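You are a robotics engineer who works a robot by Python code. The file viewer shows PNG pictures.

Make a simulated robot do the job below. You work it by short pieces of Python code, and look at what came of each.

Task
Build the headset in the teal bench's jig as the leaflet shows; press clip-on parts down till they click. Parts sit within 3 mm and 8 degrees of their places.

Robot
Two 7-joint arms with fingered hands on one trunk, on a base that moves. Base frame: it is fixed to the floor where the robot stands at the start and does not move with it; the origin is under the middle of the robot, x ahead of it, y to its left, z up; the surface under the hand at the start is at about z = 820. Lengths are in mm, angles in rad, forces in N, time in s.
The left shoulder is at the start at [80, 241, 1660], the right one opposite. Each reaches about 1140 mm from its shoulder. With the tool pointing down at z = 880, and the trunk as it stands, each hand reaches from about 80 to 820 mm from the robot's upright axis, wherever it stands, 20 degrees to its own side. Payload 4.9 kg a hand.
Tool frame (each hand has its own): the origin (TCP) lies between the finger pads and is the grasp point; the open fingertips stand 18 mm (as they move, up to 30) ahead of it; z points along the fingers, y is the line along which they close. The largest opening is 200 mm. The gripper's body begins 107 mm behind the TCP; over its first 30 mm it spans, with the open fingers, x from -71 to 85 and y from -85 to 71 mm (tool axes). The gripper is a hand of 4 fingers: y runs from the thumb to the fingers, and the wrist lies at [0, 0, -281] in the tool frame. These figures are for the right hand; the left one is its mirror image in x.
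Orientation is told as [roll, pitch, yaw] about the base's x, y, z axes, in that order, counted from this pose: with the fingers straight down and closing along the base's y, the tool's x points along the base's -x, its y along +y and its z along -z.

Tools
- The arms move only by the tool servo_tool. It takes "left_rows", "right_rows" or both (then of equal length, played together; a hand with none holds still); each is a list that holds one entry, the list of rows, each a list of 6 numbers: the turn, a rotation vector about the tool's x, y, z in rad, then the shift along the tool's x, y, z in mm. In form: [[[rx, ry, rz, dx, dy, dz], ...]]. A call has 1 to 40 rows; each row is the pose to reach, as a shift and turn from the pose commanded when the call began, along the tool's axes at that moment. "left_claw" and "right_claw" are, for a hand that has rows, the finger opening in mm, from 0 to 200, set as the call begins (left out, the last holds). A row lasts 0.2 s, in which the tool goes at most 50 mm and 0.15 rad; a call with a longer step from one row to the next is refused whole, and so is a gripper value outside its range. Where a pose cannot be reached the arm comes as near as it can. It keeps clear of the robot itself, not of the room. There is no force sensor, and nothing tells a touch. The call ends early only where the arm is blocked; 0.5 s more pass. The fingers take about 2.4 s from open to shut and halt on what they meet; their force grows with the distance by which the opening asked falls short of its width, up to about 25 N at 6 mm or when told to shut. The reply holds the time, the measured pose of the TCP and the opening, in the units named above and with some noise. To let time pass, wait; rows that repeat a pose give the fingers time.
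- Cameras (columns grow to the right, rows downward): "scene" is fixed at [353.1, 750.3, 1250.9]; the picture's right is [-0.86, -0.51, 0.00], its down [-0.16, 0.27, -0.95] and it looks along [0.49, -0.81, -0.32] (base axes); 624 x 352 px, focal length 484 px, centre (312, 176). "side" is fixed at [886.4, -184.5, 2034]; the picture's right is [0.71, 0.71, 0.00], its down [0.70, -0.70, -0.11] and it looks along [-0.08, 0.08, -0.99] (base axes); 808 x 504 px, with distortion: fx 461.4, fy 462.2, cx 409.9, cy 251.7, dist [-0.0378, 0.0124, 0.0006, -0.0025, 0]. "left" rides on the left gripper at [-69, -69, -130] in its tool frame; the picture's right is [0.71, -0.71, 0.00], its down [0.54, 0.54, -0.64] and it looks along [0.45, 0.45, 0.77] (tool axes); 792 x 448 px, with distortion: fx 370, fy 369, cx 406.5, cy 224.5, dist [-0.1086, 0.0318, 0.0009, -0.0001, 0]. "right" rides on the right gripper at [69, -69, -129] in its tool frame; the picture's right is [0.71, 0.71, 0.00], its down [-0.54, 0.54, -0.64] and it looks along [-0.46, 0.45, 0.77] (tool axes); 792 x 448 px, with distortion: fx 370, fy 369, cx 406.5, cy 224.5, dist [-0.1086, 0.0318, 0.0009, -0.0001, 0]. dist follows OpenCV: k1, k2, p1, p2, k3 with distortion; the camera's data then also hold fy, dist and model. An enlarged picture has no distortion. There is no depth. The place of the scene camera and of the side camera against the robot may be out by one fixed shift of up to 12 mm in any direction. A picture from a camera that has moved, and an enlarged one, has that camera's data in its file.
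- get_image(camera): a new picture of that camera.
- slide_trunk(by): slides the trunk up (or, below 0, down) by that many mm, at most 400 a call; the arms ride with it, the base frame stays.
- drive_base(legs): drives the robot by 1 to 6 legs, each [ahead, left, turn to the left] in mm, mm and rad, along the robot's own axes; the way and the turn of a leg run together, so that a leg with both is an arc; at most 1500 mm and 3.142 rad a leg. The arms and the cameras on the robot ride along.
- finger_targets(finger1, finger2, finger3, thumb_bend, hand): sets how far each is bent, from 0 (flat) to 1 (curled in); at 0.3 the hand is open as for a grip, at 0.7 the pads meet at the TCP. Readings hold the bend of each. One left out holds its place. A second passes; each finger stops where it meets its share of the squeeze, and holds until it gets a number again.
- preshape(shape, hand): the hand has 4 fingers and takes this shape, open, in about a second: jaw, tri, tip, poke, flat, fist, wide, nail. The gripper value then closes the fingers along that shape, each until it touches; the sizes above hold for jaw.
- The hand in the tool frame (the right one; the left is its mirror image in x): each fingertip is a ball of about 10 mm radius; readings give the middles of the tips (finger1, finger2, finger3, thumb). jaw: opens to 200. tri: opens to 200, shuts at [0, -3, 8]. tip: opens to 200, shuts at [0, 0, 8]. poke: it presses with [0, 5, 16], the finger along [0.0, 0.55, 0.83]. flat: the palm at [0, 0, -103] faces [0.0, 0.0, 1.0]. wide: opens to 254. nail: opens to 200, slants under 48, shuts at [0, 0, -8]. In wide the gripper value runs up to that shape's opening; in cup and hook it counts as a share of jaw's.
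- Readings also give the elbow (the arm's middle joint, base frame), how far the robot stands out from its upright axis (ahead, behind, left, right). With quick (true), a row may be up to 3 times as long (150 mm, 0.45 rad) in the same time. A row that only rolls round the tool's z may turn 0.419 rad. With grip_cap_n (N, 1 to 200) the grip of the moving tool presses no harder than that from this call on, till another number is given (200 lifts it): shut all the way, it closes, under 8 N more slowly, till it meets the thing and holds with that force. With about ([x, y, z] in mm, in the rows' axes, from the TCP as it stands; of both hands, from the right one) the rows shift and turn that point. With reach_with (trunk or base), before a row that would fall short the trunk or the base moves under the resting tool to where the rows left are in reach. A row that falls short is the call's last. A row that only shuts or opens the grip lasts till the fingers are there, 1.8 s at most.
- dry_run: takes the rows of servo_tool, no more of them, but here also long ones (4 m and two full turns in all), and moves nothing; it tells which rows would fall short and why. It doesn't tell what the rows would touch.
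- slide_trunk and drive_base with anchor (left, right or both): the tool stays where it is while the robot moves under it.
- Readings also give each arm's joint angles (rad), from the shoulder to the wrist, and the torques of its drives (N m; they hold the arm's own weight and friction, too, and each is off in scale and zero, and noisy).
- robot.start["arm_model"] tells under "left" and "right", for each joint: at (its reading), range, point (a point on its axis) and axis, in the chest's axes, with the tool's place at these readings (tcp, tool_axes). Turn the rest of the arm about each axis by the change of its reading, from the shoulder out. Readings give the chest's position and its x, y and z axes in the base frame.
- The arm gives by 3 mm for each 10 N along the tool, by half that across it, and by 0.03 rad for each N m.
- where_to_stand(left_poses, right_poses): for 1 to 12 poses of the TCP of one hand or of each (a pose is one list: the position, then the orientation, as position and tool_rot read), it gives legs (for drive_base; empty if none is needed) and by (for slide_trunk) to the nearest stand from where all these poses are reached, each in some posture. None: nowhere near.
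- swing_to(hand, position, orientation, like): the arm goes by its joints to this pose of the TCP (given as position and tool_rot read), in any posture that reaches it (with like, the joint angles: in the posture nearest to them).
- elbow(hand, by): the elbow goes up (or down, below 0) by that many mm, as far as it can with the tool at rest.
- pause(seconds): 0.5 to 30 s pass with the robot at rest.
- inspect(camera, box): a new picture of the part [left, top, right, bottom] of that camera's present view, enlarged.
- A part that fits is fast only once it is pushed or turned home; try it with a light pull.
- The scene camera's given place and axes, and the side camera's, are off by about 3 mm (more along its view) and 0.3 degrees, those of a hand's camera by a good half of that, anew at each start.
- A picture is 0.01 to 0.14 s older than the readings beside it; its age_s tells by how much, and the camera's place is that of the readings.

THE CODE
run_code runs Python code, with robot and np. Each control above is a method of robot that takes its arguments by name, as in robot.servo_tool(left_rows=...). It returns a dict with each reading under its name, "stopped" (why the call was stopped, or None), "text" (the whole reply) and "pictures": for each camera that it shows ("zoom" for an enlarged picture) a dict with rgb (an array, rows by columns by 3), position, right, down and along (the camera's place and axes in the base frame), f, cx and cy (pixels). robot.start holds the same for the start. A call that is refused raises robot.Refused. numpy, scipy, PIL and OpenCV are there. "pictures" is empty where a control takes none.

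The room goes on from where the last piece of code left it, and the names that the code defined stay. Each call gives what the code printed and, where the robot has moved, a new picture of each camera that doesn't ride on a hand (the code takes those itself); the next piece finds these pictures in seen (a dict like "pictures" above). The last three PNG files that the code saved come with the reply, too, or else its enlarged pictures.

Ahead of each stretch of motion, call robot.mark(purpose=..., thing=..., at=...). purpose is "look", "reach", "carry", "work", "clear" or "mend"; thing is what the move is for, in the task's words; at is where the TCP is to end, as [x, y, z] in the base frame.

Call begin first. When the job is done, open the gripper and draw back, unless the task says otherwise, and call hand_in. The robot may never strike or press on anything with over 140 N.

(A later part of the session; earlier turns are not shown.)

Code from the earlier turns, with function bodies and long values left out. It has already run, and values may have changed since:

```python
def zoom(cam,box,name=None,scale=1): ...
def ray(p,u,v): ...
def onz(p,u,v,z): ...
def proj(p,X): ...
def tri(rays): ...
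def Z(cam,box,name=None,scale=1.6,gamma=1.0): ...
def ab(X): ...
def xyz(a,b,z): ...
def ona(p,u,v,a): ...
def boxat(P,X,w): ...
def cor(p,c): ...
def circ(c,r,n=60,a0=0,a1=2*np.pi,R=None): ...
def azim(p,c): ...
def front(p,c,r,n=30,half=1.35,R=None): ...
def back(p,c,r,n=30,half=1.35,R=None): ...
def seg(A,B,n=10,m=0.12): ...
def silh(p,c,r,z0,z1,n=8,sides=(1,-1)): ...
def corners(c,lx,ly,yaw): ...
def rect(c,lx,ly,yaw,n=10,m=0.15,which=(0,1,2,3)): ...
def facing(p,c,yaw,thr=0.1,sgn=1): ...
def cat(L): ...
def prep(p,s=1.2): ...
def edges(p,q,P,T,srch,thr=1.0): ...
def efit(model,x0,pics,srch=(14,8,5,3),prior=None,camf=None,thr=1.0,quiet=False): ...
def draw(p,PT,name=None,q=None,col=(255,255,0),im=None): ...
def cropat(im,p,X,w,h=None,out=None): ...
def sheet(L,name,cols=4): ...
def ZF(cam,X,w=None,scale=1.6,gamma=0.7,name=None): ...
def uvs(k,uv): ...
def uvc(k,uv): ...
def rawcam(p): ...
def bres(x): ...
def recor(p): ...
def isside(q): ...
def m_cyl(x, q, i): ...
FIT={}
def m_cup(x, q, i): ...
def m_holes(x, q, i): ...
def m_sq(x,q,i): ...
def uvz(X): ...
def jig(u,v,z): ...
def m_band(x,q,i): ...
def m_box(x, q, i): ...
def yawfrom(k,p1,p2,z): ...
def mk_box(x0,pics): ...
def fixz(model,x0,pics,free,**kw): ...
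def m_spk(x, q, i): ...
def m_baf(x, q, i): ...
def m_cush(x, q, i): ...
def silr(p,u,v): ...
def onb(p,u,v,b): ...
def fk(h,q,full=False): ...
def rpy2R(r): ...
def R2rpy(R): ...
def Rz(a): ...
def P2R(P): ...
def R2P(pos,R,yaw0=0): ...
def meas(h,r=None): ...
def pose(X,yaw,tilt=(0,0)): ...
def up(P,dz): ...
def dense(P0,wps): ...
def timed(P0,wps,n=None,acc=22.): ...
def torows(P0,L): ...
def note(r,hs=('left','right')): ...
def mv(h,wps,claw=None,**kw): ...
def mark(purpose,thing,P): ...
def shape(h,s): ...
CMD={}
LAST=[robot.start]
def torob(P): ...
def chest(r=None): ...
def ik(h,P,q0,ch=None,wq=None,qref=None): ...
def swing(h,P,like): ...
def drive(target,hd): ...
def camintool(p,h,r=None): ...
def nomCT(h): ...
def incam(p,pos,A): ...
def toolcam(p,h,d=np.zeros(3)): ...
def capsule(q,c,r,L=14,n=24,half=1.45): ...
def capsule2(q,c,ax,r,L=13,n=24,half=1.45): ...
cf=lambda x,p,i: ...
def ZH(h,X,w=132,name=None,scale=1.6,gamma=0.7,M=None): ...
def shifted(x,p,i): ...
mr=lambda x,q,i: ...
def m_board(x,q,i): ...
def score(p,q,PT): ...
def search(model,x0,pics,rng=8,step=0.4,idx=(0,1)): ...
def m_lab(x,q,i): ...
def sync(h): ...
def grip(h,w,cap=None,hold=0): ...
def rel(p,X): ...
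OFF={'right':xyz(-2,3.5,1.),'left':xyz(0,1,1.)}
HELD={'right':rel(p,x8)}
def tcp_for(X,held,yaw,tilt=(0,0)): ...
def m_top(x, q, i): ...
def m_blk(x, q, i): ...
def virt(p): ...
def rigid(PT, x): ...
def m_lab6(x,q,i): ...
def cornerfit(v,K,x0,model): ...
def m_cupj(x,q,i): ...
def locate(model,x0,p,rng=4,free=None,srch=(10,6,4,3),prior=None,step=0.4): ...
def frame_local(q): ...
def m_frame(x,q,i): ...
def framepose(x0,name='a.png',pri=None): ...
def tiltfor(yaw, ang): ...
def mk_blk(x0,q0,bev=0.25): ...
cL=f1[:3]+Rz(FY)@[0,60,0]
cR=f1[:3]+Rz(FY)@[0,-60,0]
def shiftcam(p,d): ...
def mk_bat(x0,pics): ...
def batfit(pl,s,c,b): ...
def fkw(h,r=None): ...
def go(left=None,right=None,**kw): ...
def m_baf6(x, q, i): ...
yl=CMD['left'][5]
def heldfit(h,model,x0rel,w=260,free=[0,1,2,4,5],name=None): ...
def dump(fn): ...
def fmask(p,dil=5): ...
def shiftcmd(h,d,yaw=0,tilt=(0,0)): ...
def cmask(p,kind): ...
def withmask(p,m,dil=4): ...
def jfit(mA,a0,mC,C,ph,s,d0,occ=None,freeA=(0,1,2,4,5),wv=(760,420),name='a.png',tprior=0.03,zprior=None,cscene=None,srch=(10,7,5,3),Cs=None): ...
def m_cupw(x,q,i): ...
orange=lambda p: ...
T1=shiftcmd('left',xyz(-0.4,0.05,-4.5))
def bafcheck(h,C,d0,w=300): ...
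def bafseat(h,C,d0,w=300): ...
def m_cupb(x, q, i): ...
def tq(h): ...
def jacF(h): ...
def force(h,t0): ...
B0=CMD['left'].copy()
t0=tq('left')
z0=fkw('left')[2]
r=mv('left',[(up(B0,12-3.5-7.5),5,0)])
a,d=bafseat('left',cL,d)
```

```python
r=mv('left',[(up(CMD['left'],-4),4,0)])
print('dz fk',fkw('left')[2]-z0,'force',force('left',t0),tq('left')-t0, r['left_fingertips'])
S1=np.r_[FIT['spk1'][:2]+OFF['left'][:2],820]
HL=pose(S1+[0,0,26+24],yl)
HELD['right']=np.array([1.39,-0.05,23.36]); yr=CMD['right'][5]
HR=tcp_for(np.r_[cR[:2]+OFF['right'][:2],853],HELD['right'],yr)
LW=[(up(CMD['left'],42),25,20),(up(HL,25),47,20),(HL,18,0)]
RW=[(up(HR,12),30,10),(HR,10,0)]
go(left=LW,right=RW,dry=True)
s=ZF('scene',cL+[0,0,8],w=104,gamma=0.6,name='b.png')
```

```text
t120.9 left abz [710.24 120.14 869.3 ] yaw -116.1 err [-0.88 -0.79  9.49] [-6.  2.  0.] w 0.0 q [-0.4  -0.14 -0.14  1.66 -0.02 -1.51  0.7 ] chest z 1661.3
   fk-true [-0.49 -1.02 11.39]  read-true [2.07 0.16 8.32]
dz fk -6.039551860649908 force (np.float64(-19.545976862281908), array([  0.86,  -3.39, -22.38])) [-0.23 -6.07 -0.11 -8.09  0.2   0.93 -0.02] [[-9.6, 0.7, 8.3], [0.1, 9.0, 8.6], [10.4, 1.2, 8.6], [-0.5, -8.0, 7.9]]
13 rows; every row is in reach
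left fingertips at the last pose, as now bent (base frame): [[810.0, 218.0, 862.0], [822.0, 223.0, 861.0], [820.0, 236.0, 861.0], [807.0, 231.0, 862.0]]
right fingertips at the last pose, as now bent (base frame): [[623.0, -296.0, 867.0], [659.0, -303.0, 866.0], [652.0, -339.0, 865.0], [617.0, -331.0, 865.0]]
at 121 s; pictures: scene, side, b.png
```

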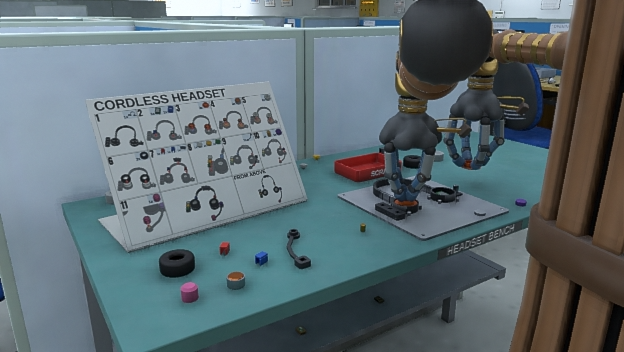

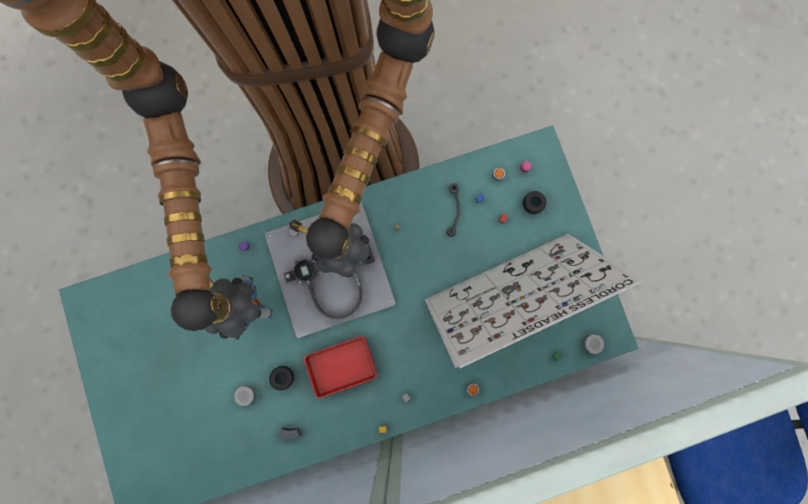

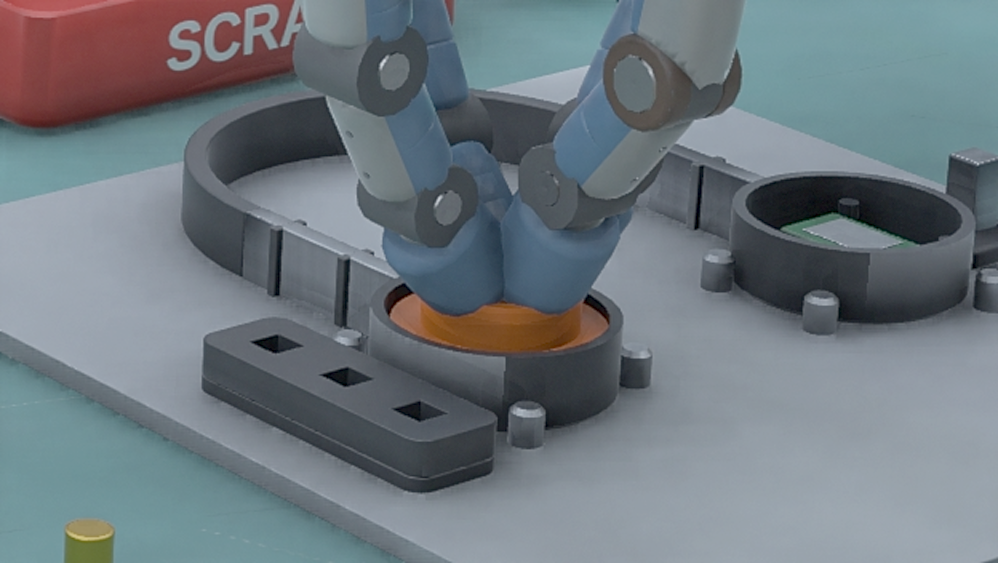

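```python
P1=up(CMD['left'],24)
mark('clear','orange baffle',P1)
r=mv('left',[(P1,20,0)])
mark('carry','second orange baffle into the right cup; left hand to the speaker',HR)
LW=[(up(CMD['left'],20),25,15),(up(HL,25),47,20),(HL,18,0)]
r=go(left=LW,right=RW,lc=46)
s=ZF('scene',jig(0,0,845),w=130,gamma=0.6,name='b.png')
SS=ZF('side',cL,w=135,gamma=0.6,name='c.png')
```

```text
t121.8 left abz [711.94 118.74 885.8 ] yaw -116.0 err [ 0.02 -2.79  1.99] [-1.  2.  2.] w 0.0 q [-0.39 -0.15 -0.14  1.71 -0.02 -1.56  0.7 ] chest z 1660.0
   fk-true [-0.17  1.05  1.82]  read-true [ 3.76 -1.23  0.82]
t125.4 left abz [629.33 565.25 872.4 ] yaw -116.0 err [0.24 0.09 2.4 ] [-3.  3.  2.] w 45.5 q [-0.29 -0.57  0.62  1.86  0.33 -1.39 -0.15] chest z 1659.6
t125.4 right abz [712.15  -0.22 873.9 ] yaw -56.3 err [-1.05  0.55 -2.46] [-2.  1.  0.] w 28.7 q [-0.02 -0.17 -0.33  1.69 -0.06 -1.53 -0.86] chest z 1659.6
   fk-true [-0.5   3.01  1.08]  read-true [2.68 1.45 1.24]
   fk-true [-3.99  3.2   1.45]  read-true [ 0.87  3.   -0.36]
at 125 s; pictures: scene, side, b.png, c.png
```

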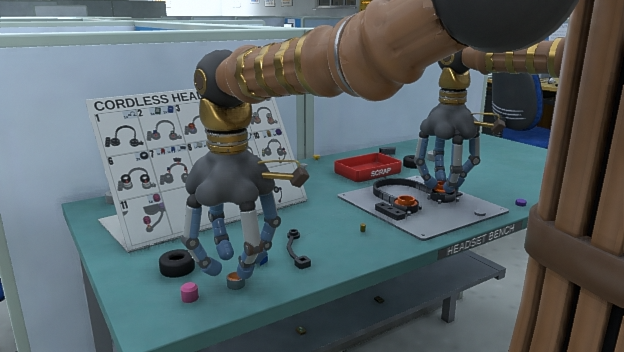

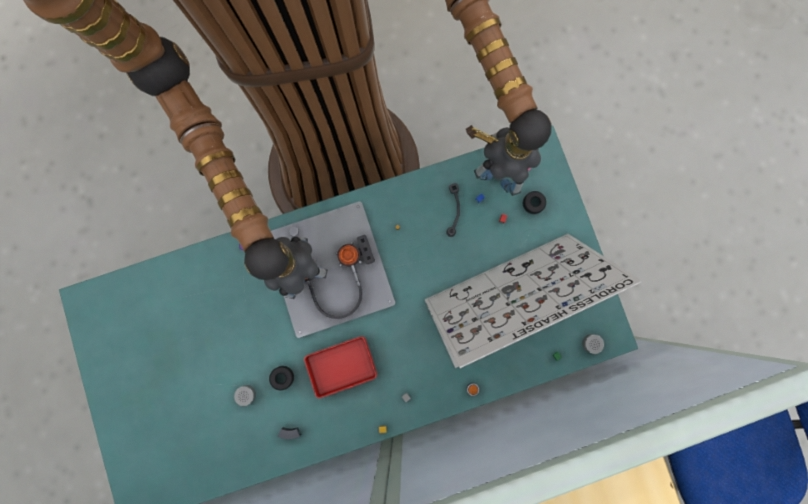

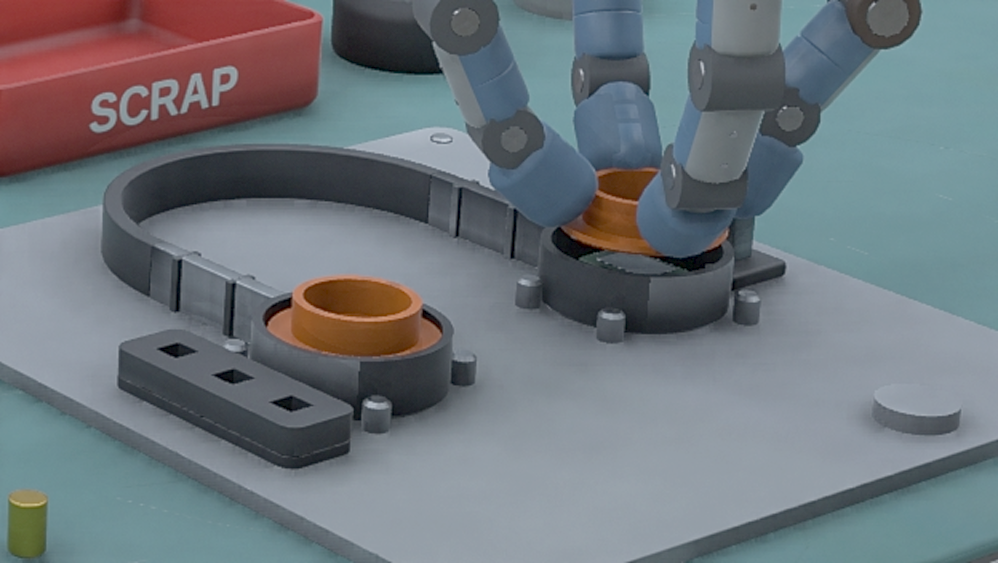

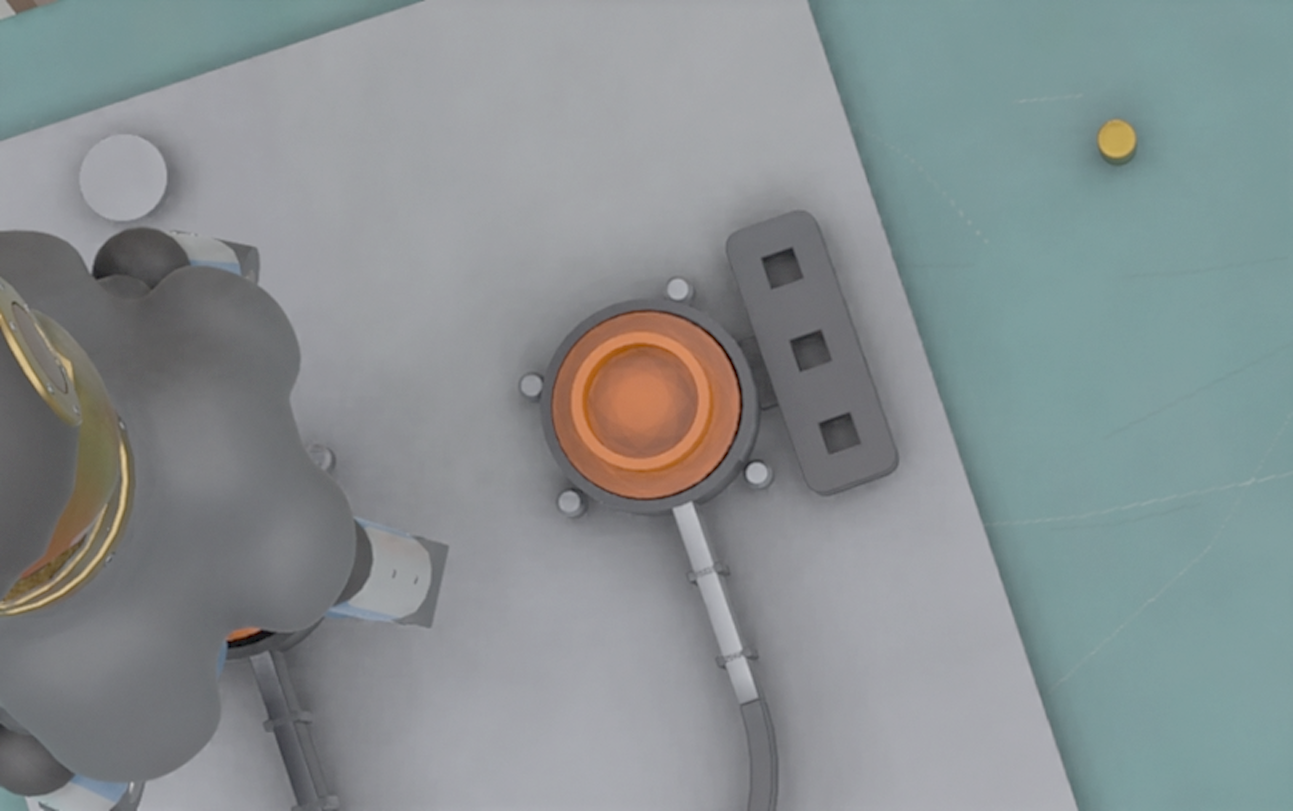

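```python
def m_col(x,q,i): return rigid(cat([circ((0,0,13.45),18.47,50),circ((0,0,13.45),15.49,50)]),np.r_[x[:3],0,x[4],x[5]])
xb=fixz(m_col,np.r_[cL[:2],838.3,0,0,0],[s,SS],(0,1,2,4,5)); xc=efit(m_cupj,cL,[s,SS])
print('baf1-cup',ab(xb[:3]-xc),np.degrees(xb[4:]),'cup',ab(xc-cL))
def bafcheck(h,C,d0,w=300):
    P=meas(h); Xw=P[:3]+P2R(P)@HELD[h]
    p=fmask(ZH(h,Xw,w=w,gamma=0.55)); s=fmask(ZF('scene',C+[0,0,8],w=104,gamma=0.6),3)
    return jfit(m_baf6,np.r_[Xw+d0,0,0,0],m_cupw,C,p,s,d0,occ=orange,cscene=m_cupb,srch=(16,12,8,5,3))
aR,dR=bafcheck('right',cR,-OFF['right'])
p=fmask(ZH('left',S1+[0,0,10],w=200,gamma=0.6,name='b.png'))
```

```text
fit n=199 med=0.19 px inl=0.98
  fit n=260 med=0.47 px inl=0.84
baf1-cup [-0.6  -0.67 -5.49] [0.23 0.18] cup [-0.4  -0.18  0.17]
  fit n=98 med=0.43 px inl=0.88
scene shift [-0.52  0.33  0.  ]
  fit n=216 med=0.49 px inl=0.89
part-target abz [-1.36 -0.27  5.73] yaw/tilt deg [0.   0.46 0.76] camshift [-0.91 -5.37 -0.57] rel [ 1.84  0.25 23.52]
at 125 s; pictures: a.png, b.png
```

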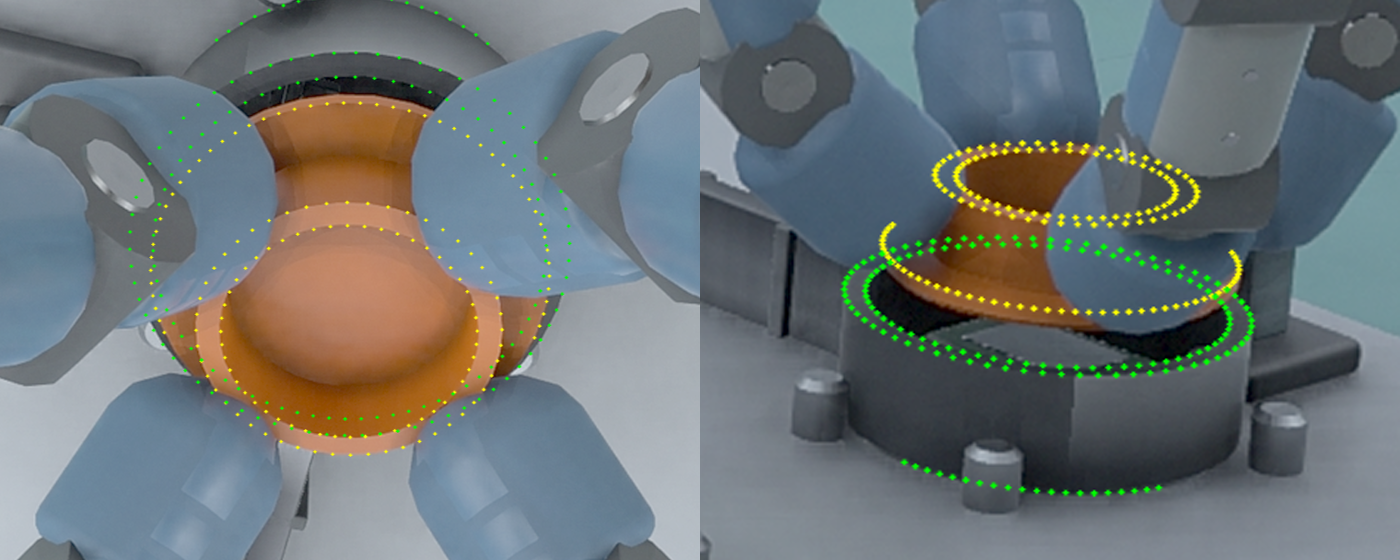

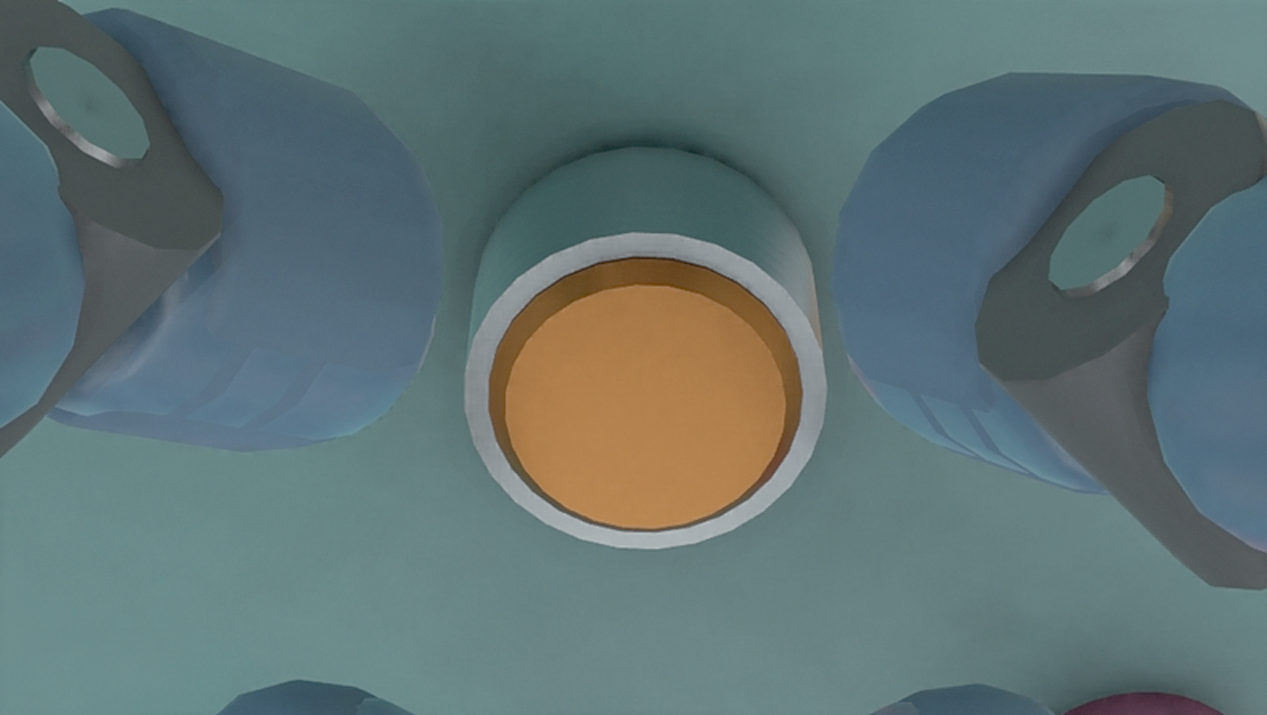

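```python
SPK=dict(R=15.0,h=17.0,Ri=13.0)
def m_spk6(x,q,i,dims=None):
    R_,h_,Ri=(SPK['R'],SPK['h'],SPK['Ri']) if dims is None else dims
    a=azim(q,x[:3])
    return rigid(cat([circ((0,0,h_),R_,50),circ((0,0,h_),Ri,30,a-1.7,a+1.7),circ((0,0,0),R_,24,a-1.1,a+1.1)]),np.r_[x[:3],0,x[4],x[5]])
x=locate(m_spk6,np.r_[S1,0,0,0],p,rng=4,free=[0,1,2]); print(x,rel(p,x[:3]))
y=efit(lambda x,q,i:m_spk6(np.r_[x[:2],820.3,0,0,0],q,i,x[2:5]),np.r_[x[:2],15,17,13],[p]); print(y,rel(p,np.r_[y[:2],820.3]))
draw(p,m_spk6(np.r_[y[:2],820.3,0,0,0],p,0,y[2:5]),name='b.png')
print(fkw('left'),meas('left'))
```

```text
fit n=103 med=0.31 px inl=0.98
[814.24 228.01 819.23   0.     0.     0.  ] [ 0.6  -0.76 53.17]
  fit n=104 med=0.29 px inl=0.99
[814.4  228.07  15.03  15.62  13.01] [ 0.72 -0.64 52.1 ]
[812.64 230.11 872.24  -0.01  -0.    -2.03] [814.8  227.3  872.4   -0.     0.    -2.02]
at 125 s; pictures: b.png
```

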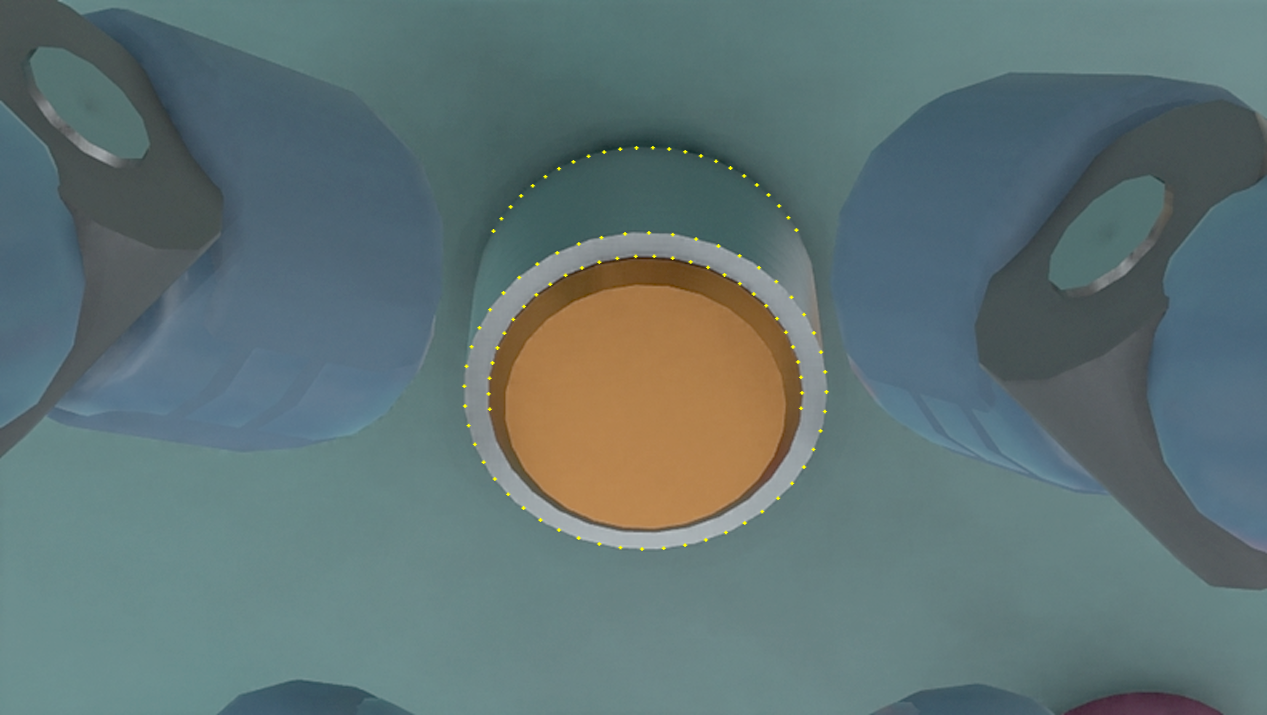

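```python
SPK['h']=16.0
xs=locate(m_spk6,np.r_[S1,0,0,0],p,rng=4,free=[0,1,2]); print(xs,rel(p,xs[:3]))
dL=xs[:3]+[0,0,25.2]-p['M'][:3]
TLf=shiftcmd('left',dL); TRf=shiftcmd('right',cR+[0,0,1.6]-aR[:3])
mark('carry','second orange baffle into the right cup; left hand to the speaker',TRf)
r=go(left=[(TLf,12,0)],right=[(TRf,4,0)])
HELD['right']=np.array([1.7,0.2,23.5])
aR,dR=bafcheck('right',cR,dR)
p=fmask(ZH('left',xs[:3]+[0,0,10],w=240,gamma=0.6))
xs=locate(m_spk6,xs,p,rng=3,free=[0,1,2]); print(xs,rel(p,xs[:3])); _=draw(p,m_spk6(xs,p,0),name='b.png')
```

```text
fit n=104 med=0.40 px inl=0.91
[814.35 228.05 820.05   0.     0.     0.  ] [ 0.69 -0.68 52.35]
t127.2 left abz [630.23 566.14 844.5 ] yaw -116.0 err [ 1.88 -0.26  1.65] [-3.  3.  2.] w 45.5 q [-0.29 -0.55  0.61  1.78  0.32 -1.33 -0.16] chest z 1659.6
t127.2 right abz [713.35  -1.07 871.2 ] yaw -56.3 err [-1.69 -0.39 -1.03] [-2.  1.  0.] w 28.7 q [-0.02 -0.16 -0.33  1.68 -0.05 -1.52 -0.87] chest z 1659.6
   fk-true [0.07 1.86 0.67]  read-true [4.31 1.87 0.49]
   fk-true [-2.75  2.29  1.52]  read-true [0.71 1.88 1.07]
  fit n=97 med=0.38 px inl=0.90
scene shift [-0.53  0.25  0.  ]
  fit n=216 med=0.53 px inl=0.91
part-target abz [ 0.37 -1.52  1.47] yaw/tilt deg [0.   0.49 0.84] camshift [-0.39 -6.02 -2.38] rel [ 2.01  0.09 23.27]
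  fit n=104 med=0.42 px inl=0.91
[815.64 228.96 819.8    0.     0.     0.  ] [ 1.08 -0.85 24.7 ]
at 127 s; pictures: scene, side, a.png, b.png
```

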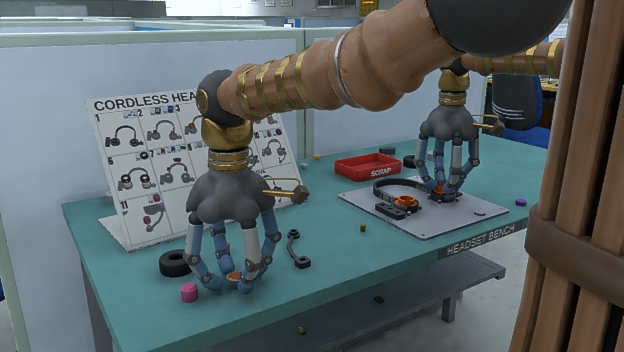

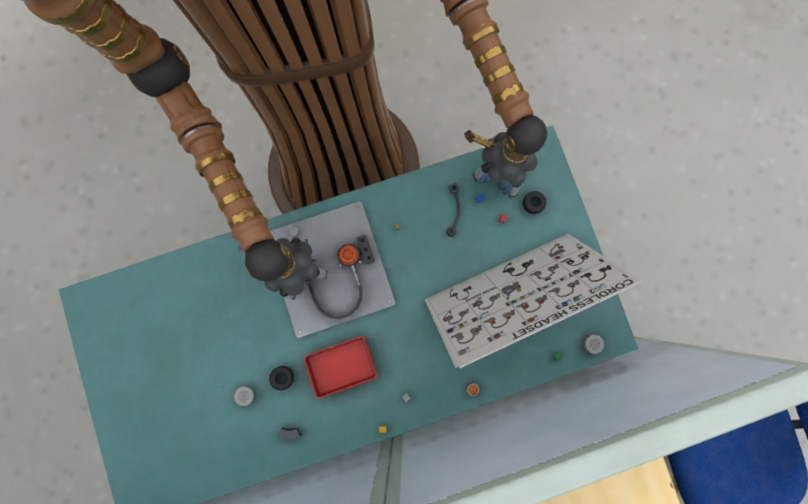

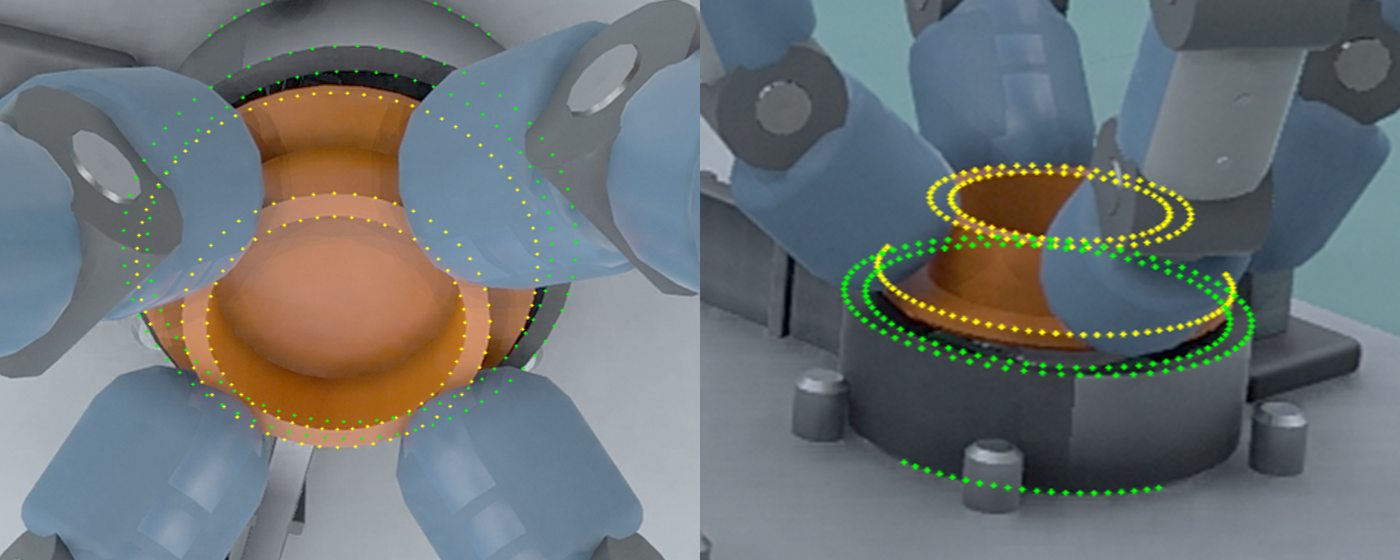

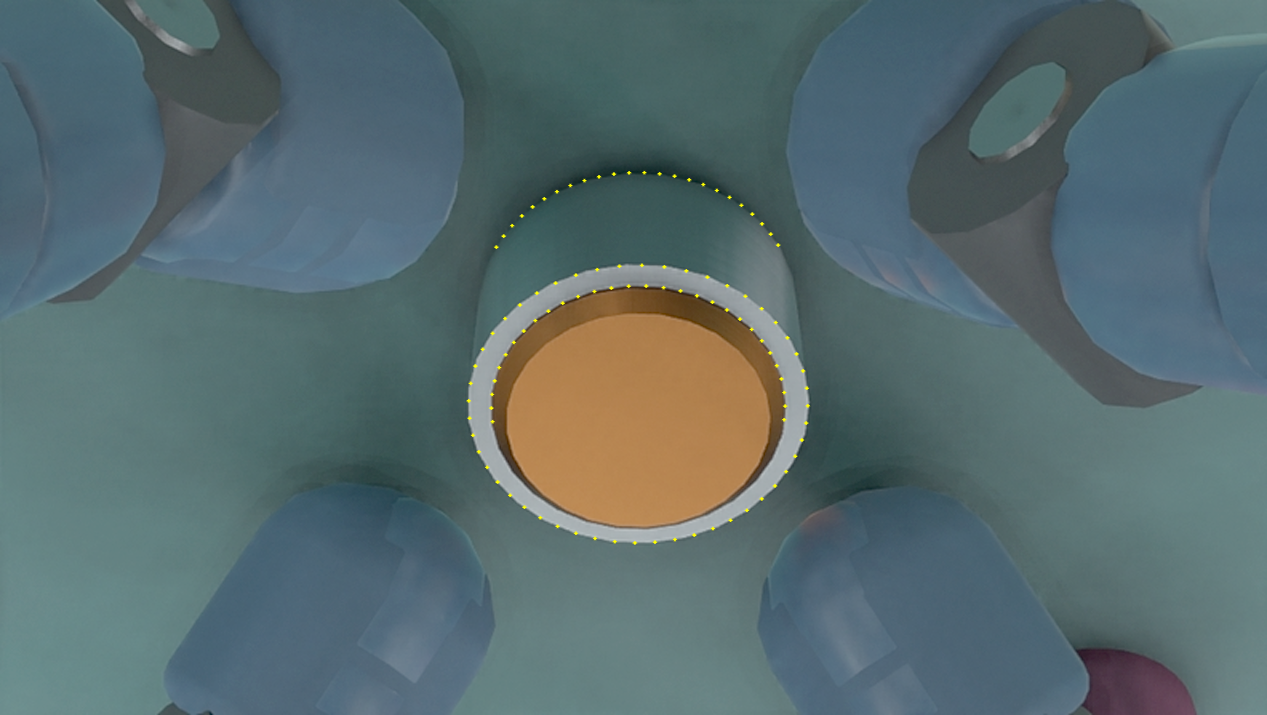

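```python
TRf=shiftcmd('right',cR+[0,0,1.2]-aR[:3])
r=go(left=[(CMD['left'].copy(),10,0)],right=[(TRf,4,0)],lc=0,grip_cap_n=8)
aR,dR=bafcheck('right',cR,dR)
print(r['left_fingertips'])
p=fmask(ZH('left',xs[:3]+[0,0,10],w=240,gamma=0.6))
xs=locate(m_spk6,xs,p,rng=3,free=[0,1,2]); print(xs,rel(p,xs[:3])); _=draw(p,m_spk6(xs,p,0),name='b.png')
```

```text
t127.9 left abz [630.23 566.14 844.5 ] yaw -116.0 err [ 1.88 -0.26  1.65] [-3.  3.  2.] w 30.1 q [-0.29 -0.55  0.61  1.78  0.32 -1.33 -0.16] chest z 1659.6
t127.9 right abz [713.18   0.4  871.3 ] yaw -56.3 err [-1.54 -0.51 -0.65] [-3.  3. -0.] w 29.4 q [-0.02 -0.16 -0.33  1.68 -0.05 -1.52 -0.86] chest z 1659.6
   fk-true [0.06 1.88 0.67]  read-true [4.31 1.87 0.49]
   fk-true [-2.17  1.99  3.07]  read-true [0.9  1.83 1.45]
  fit n=102 med=0.33 px inl=0.89
scene shift [-0.51  0.22  0.  ]
  fit n=211 med=0.54 px inl=0.88
part-target abz [-0.2   0.69  2.38] yaw/tilt deg [0.   0.08 0.66] camshift [-0.65 -5.08 -1.59] rel [ 1.79  0.26 23.25]
[[-25.5, -0.9, 7.2], [0.4, 25.6, 8.4], [24.6, -0.5, 7.8], [0.6, -24.4, 8.5]]
  fit n=89 med=0.42 px inl=0.92
[815.61 228.9  819.89   0.     0.     0.  ] [ 1.01 -0.85 24.61]
at 128 s; pictures: scene, side, a.png, b.png
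```

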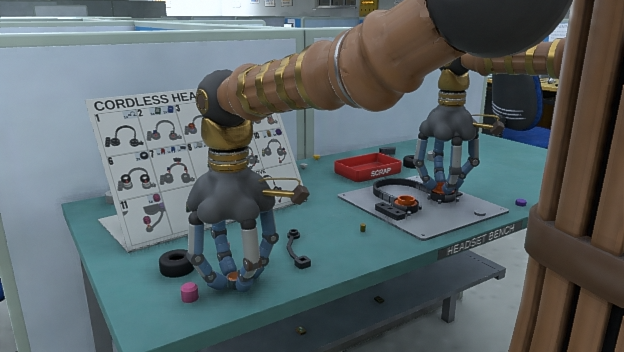

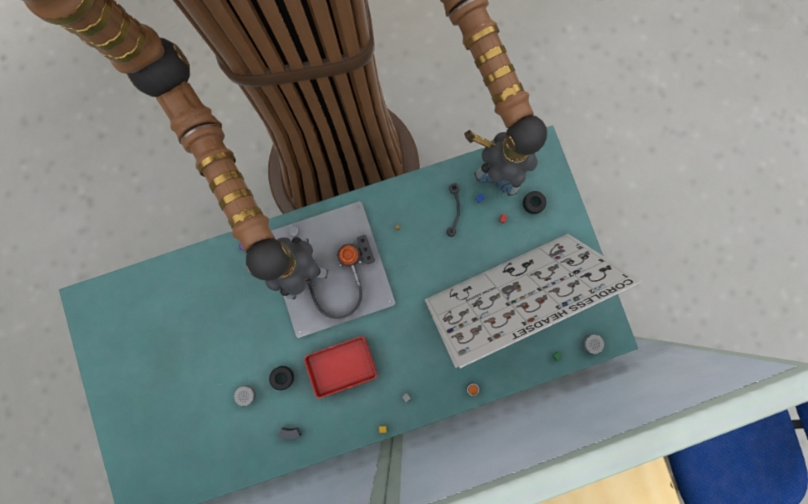

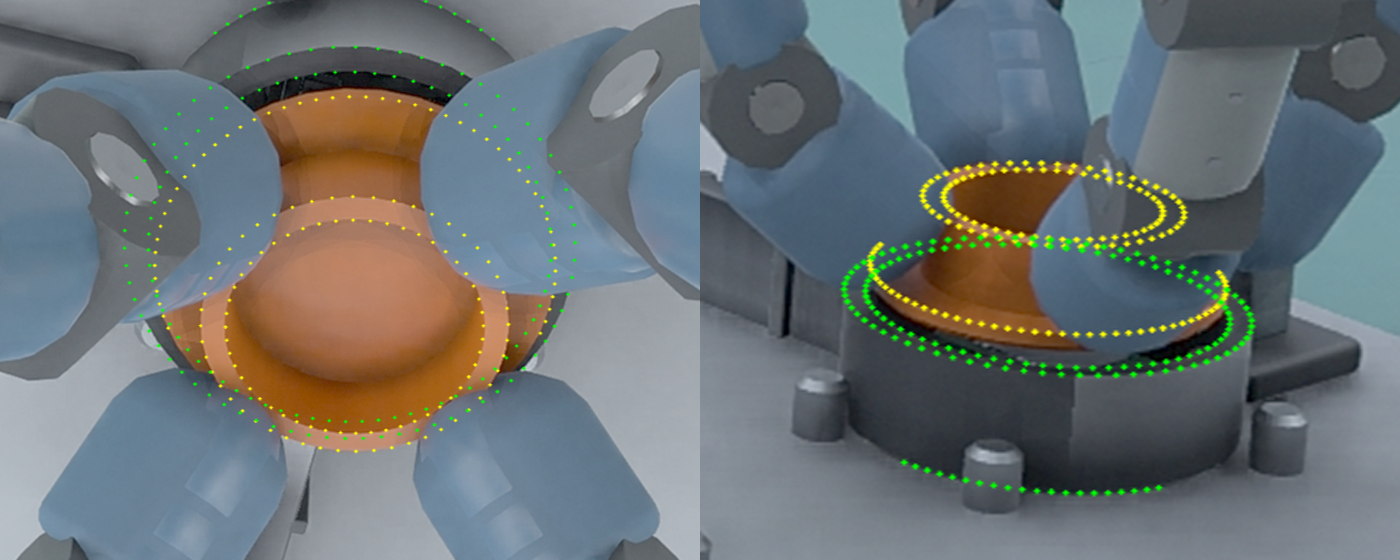

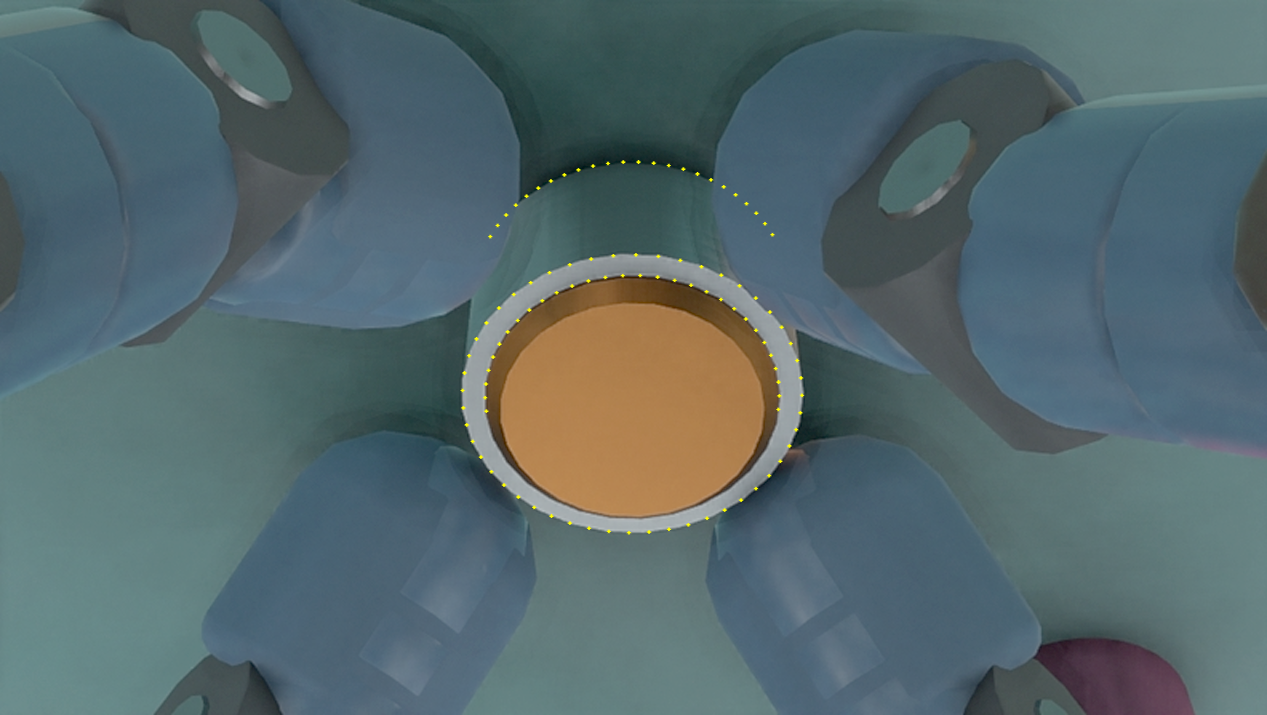

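```python
t0=tq('right')
TRf=shiftcmd('right',xyz(0.1,-0.2,-5.2))
r=mv('right',[(TRf,4,0)])
print(force('right',t0))
aR,dR=bafcheck('right',cR,dR)
print(r['left_fingertips'],r['left_width'])
```

```text
t128.8 right abz [712.24   0.5  864.9 ] yaw -56.3 err [-2.34  0.21 -1.85] [-3.  3. -0.] w 28.6 q [-0.02 -0.16 -0.33  1.66 -0.05 -1.51 -0.86] chest z 1659.6
   fk-true [-3.99  2.22  1.79]  read-true [-0.14  2.13  0.25]
(np.float64(-1.242523039857794), array([-0.07, -0.25, -1.26]))
  fit n=48 med=0.78 px inl=0.79
scene shift [-0.5   0.64  0.  ]
  fit n=202 med=0.59 px inl=0.84
part-target abz [-1.27  0.09 -2.91] yaw/tilt deg [0.   0.1  0.74] camshift [-0.95 -5.66 -0.58] rel [ 1.87  0.18 23.16]
[[-22.3, -0.6, 8.5], [0.1, 23.3, 8.8], [22.5, 0.3, 7.8], [0.4, -22.5, 8.1]] 24.5
at 129 s; pictures: scene, side, a.png
```

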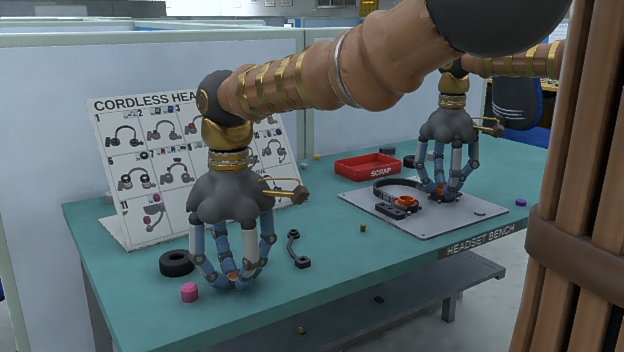

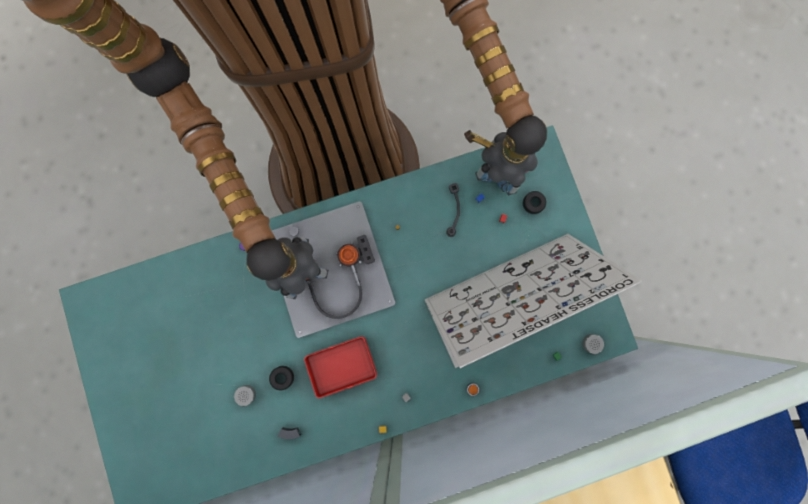

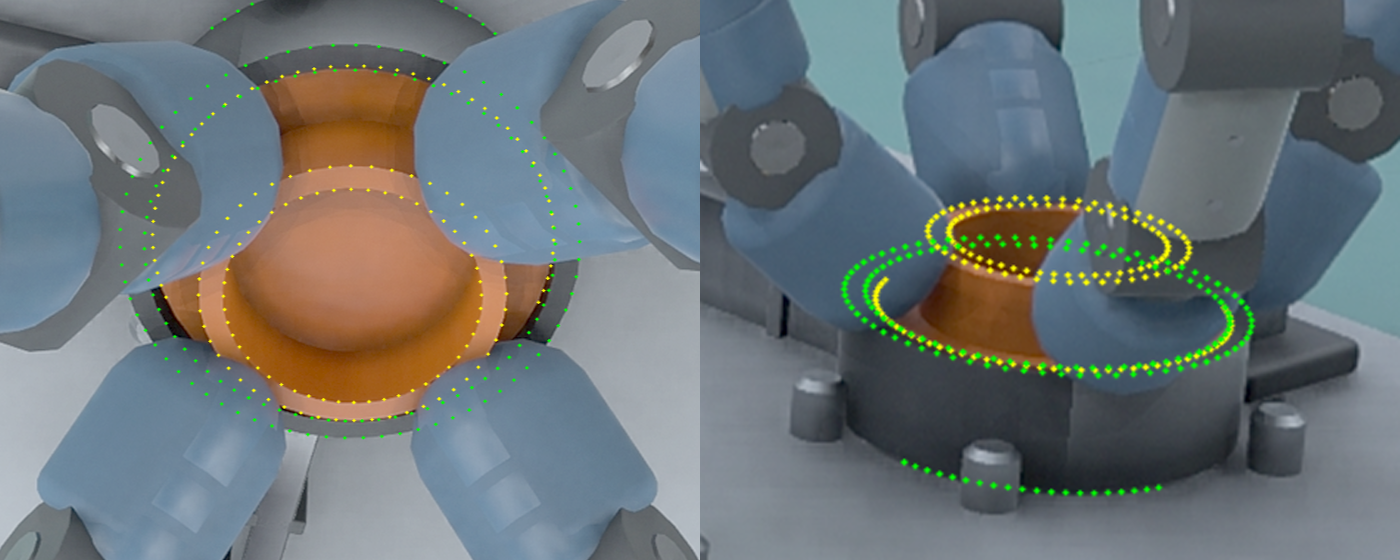

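```python
mark('clear','second orange baffle',CMD['right'])
r=grip('right',43,cap=200)
aR,dR=bafseat('right',cR,dR)
p=fmask(ZH('left',xs[:3]+[0,0,10],w=240,gamma=0.6))
xs=locate(m_spk6,xs,p,rng=3,free=[0,1,2,4,5]); print(xs,rel(p,xs[:3])); _=draw(p,m_spk6(xs,p,0),name='b.png')
print(r['left_fingertips'],r['left_width'])
```

```text
t130.3 right abz [712.2    0.59 864.6 ] yaw -56.3 err [-2.34  0.31 -2.15] [-2.  1.  0.] w 44.7 q [-0.02 -0.16 -0.33  1.66 -0.05 -1.51 -0.86] chest z 1659.6
   fk-true [-3.32  2.36  1.75]  read-true [-0.18  2.22 -0.05]
[[32.0, 0.8, 8.1], [0.3, 32.6, 7.4], [-31.7, -0.5, 8.0], [0.1, -30.7, 7.9]]
  fit n=49 med=0.33 px inl=0.86
scene shift [-0.04  0.1   0.  ]
  fit n=258 med=0.38 px inl=0.93
part-target abz [-0.92  0.18 -5.4 ] yaw/tilt deg [ 0.   -0.12 -0.32] camshift [-0.88 -5.74 -0.86] rel [ 1.64  0.31 25.06]
  fit n=54 med=0.44 px inl=0.93
[816.6  227.94 819.5    0.    -0.    -0.  ] [ 0.76  0.17 24.49]
[[-22.3, -0.6, 8.5], [0.1, 23.3, 8.8], [22.5, 0.3, 7.8], [0.4, -22.5, 8.1]] 24.4
at 130 s; pictures: scene, side, a.png, b.png
```

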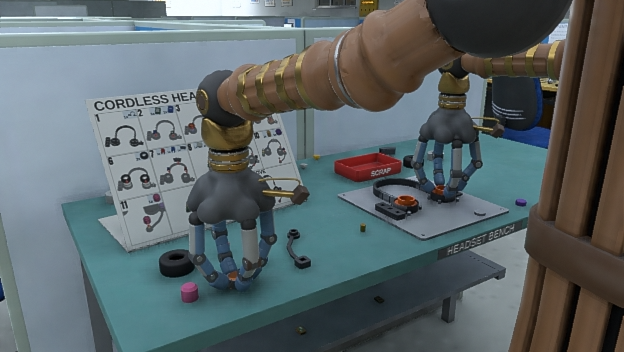

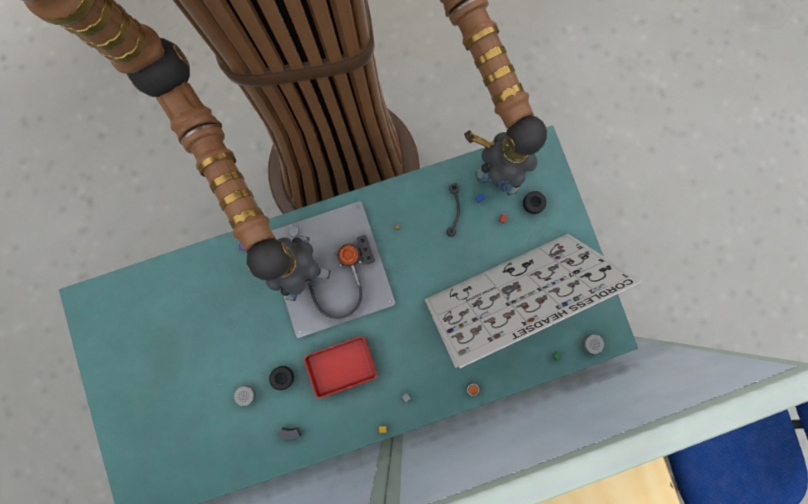

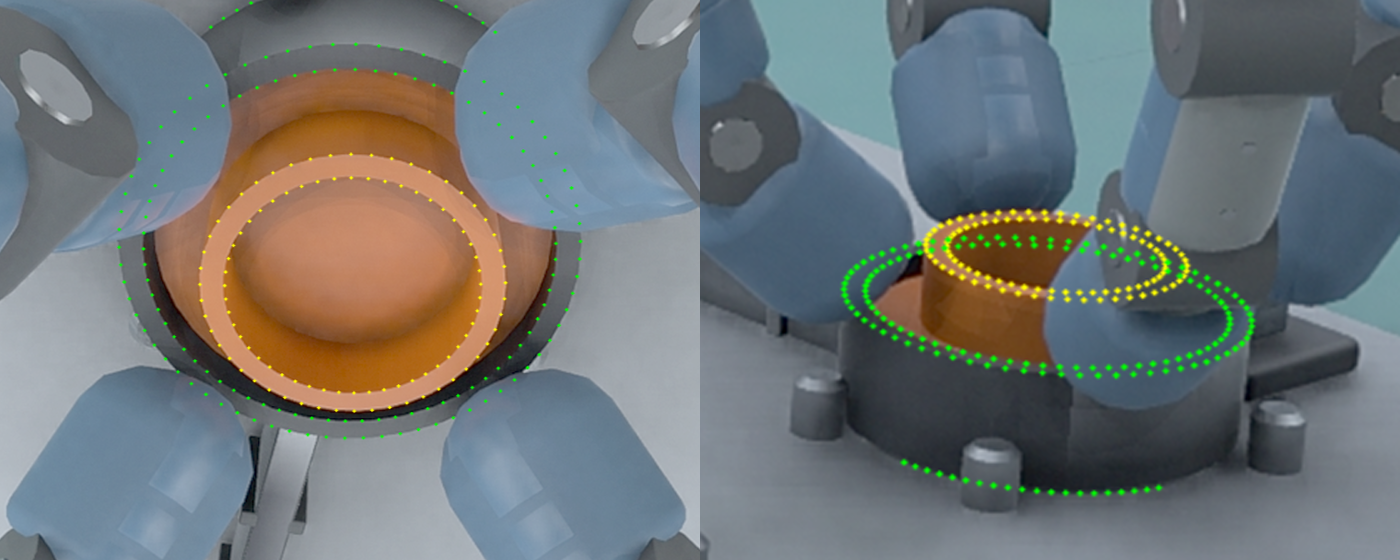

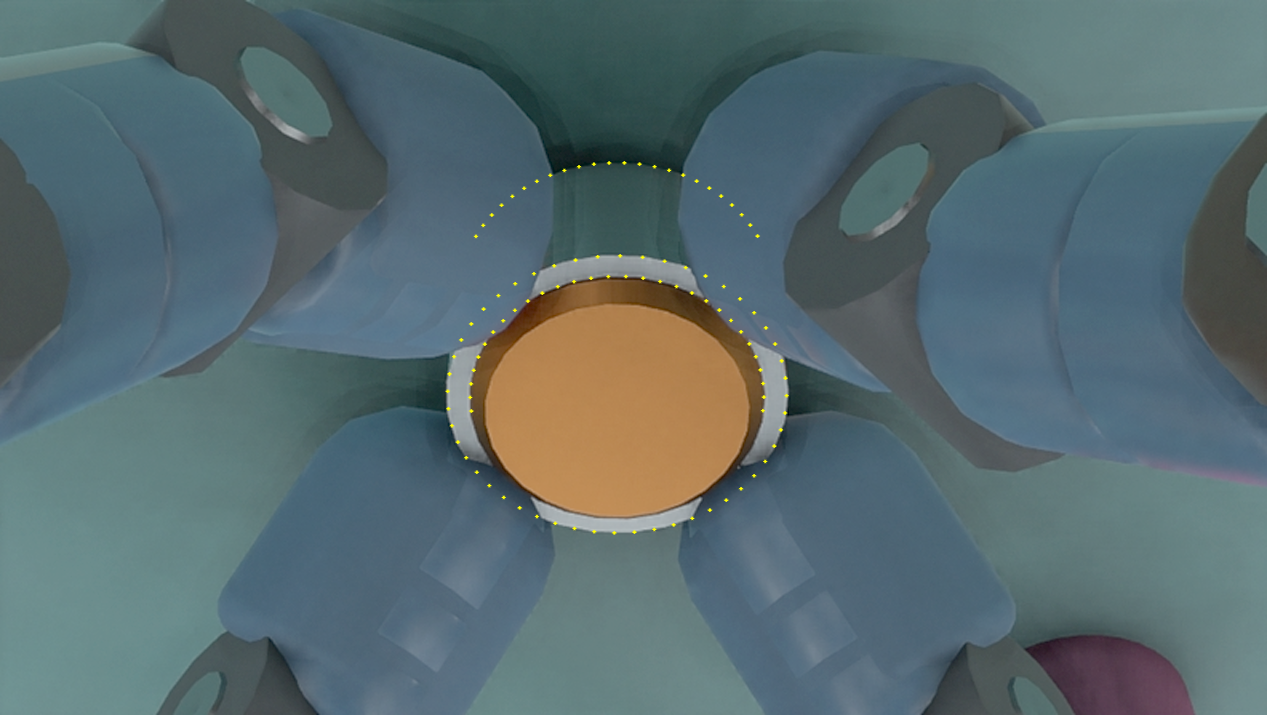

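```python
B0=shiftcmd('right',P2R(CMD['right'])@np.array([1.3,0.3,0]))
mark('work','press the second baffle home',up(B0,-3))
r=mv('right',[(up(B0,12.5),10,0)])
r=grip('right',0)
t0=tq('right'); z0=fkw('right')[2]
r=mv('right',[(up(B0,-3),6,0)])
print('dz fk',fkw('right')[2]-z0,'force',force('right',t0),tq('right')-t0, r['right_fingertips'])
s=ZF('scene',jig(0,0,845),w=130,gamma=0.6,name='b.png')
```

```text
t131.1 right abz [711.39   1.53 878.  ] yaw -56.3 err [-2.17  0.26 -1.25] [-2.  1.  0.] w 44.7 q [-0.02 -0.17 -0.33  1.7  -0.06 -1.54 -0.86] chest z 1659.6
   fk-true [-4.34  2.2   1.98]  read-true [-0.01  2.25  0.85]
t133.4 right abz [711.71   1.57 877.9 ] yaw -56.3 err [-1.87  0.16 -1.35] [-2.  1.  0.] w 0.0 q [-0.02 -0.17 -0.33  1.7  -0.06 -1.54 -0.86] chest z 1659.6
   fk-true [-3.45  2.17  2.29]  read-true [0.3  2.29 0.75]
[[7.5, 0.3, 9.7], [-1.0, 11.2, 10.0], [-7.7, 1.4, 8.5], [-0.2, -10.7, 9.0]]
t134.5 right abz [711.97   1.26 869.9 ] yaw -56.3 err [-1.77 -0.24  6.15] [-3. -7.  1.] w 0.0 q [-0.02 -0.16 -0.33  1.67 -0.05 -1.51 -0.86] chest z 1660.3
   fk-true [-2.31  1.7   9.65]  read-true [0.57 1.98 8.25]
dz fk -8.144800515678867 force (np.float64(-19.12693054858731), array([  4.21,  -1.28, -22.78])) [-0.2  -4.85  0.74 -7.89  0.13  0.67  0.04] [[7.5, 0.3, 9.7], [-0.3, 10.2, 9.0], [-8.4, 0.1, 9.0], [-0.2, -10.7, 9.0]]
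at 135 s; pictures: scene, side, b.png
```

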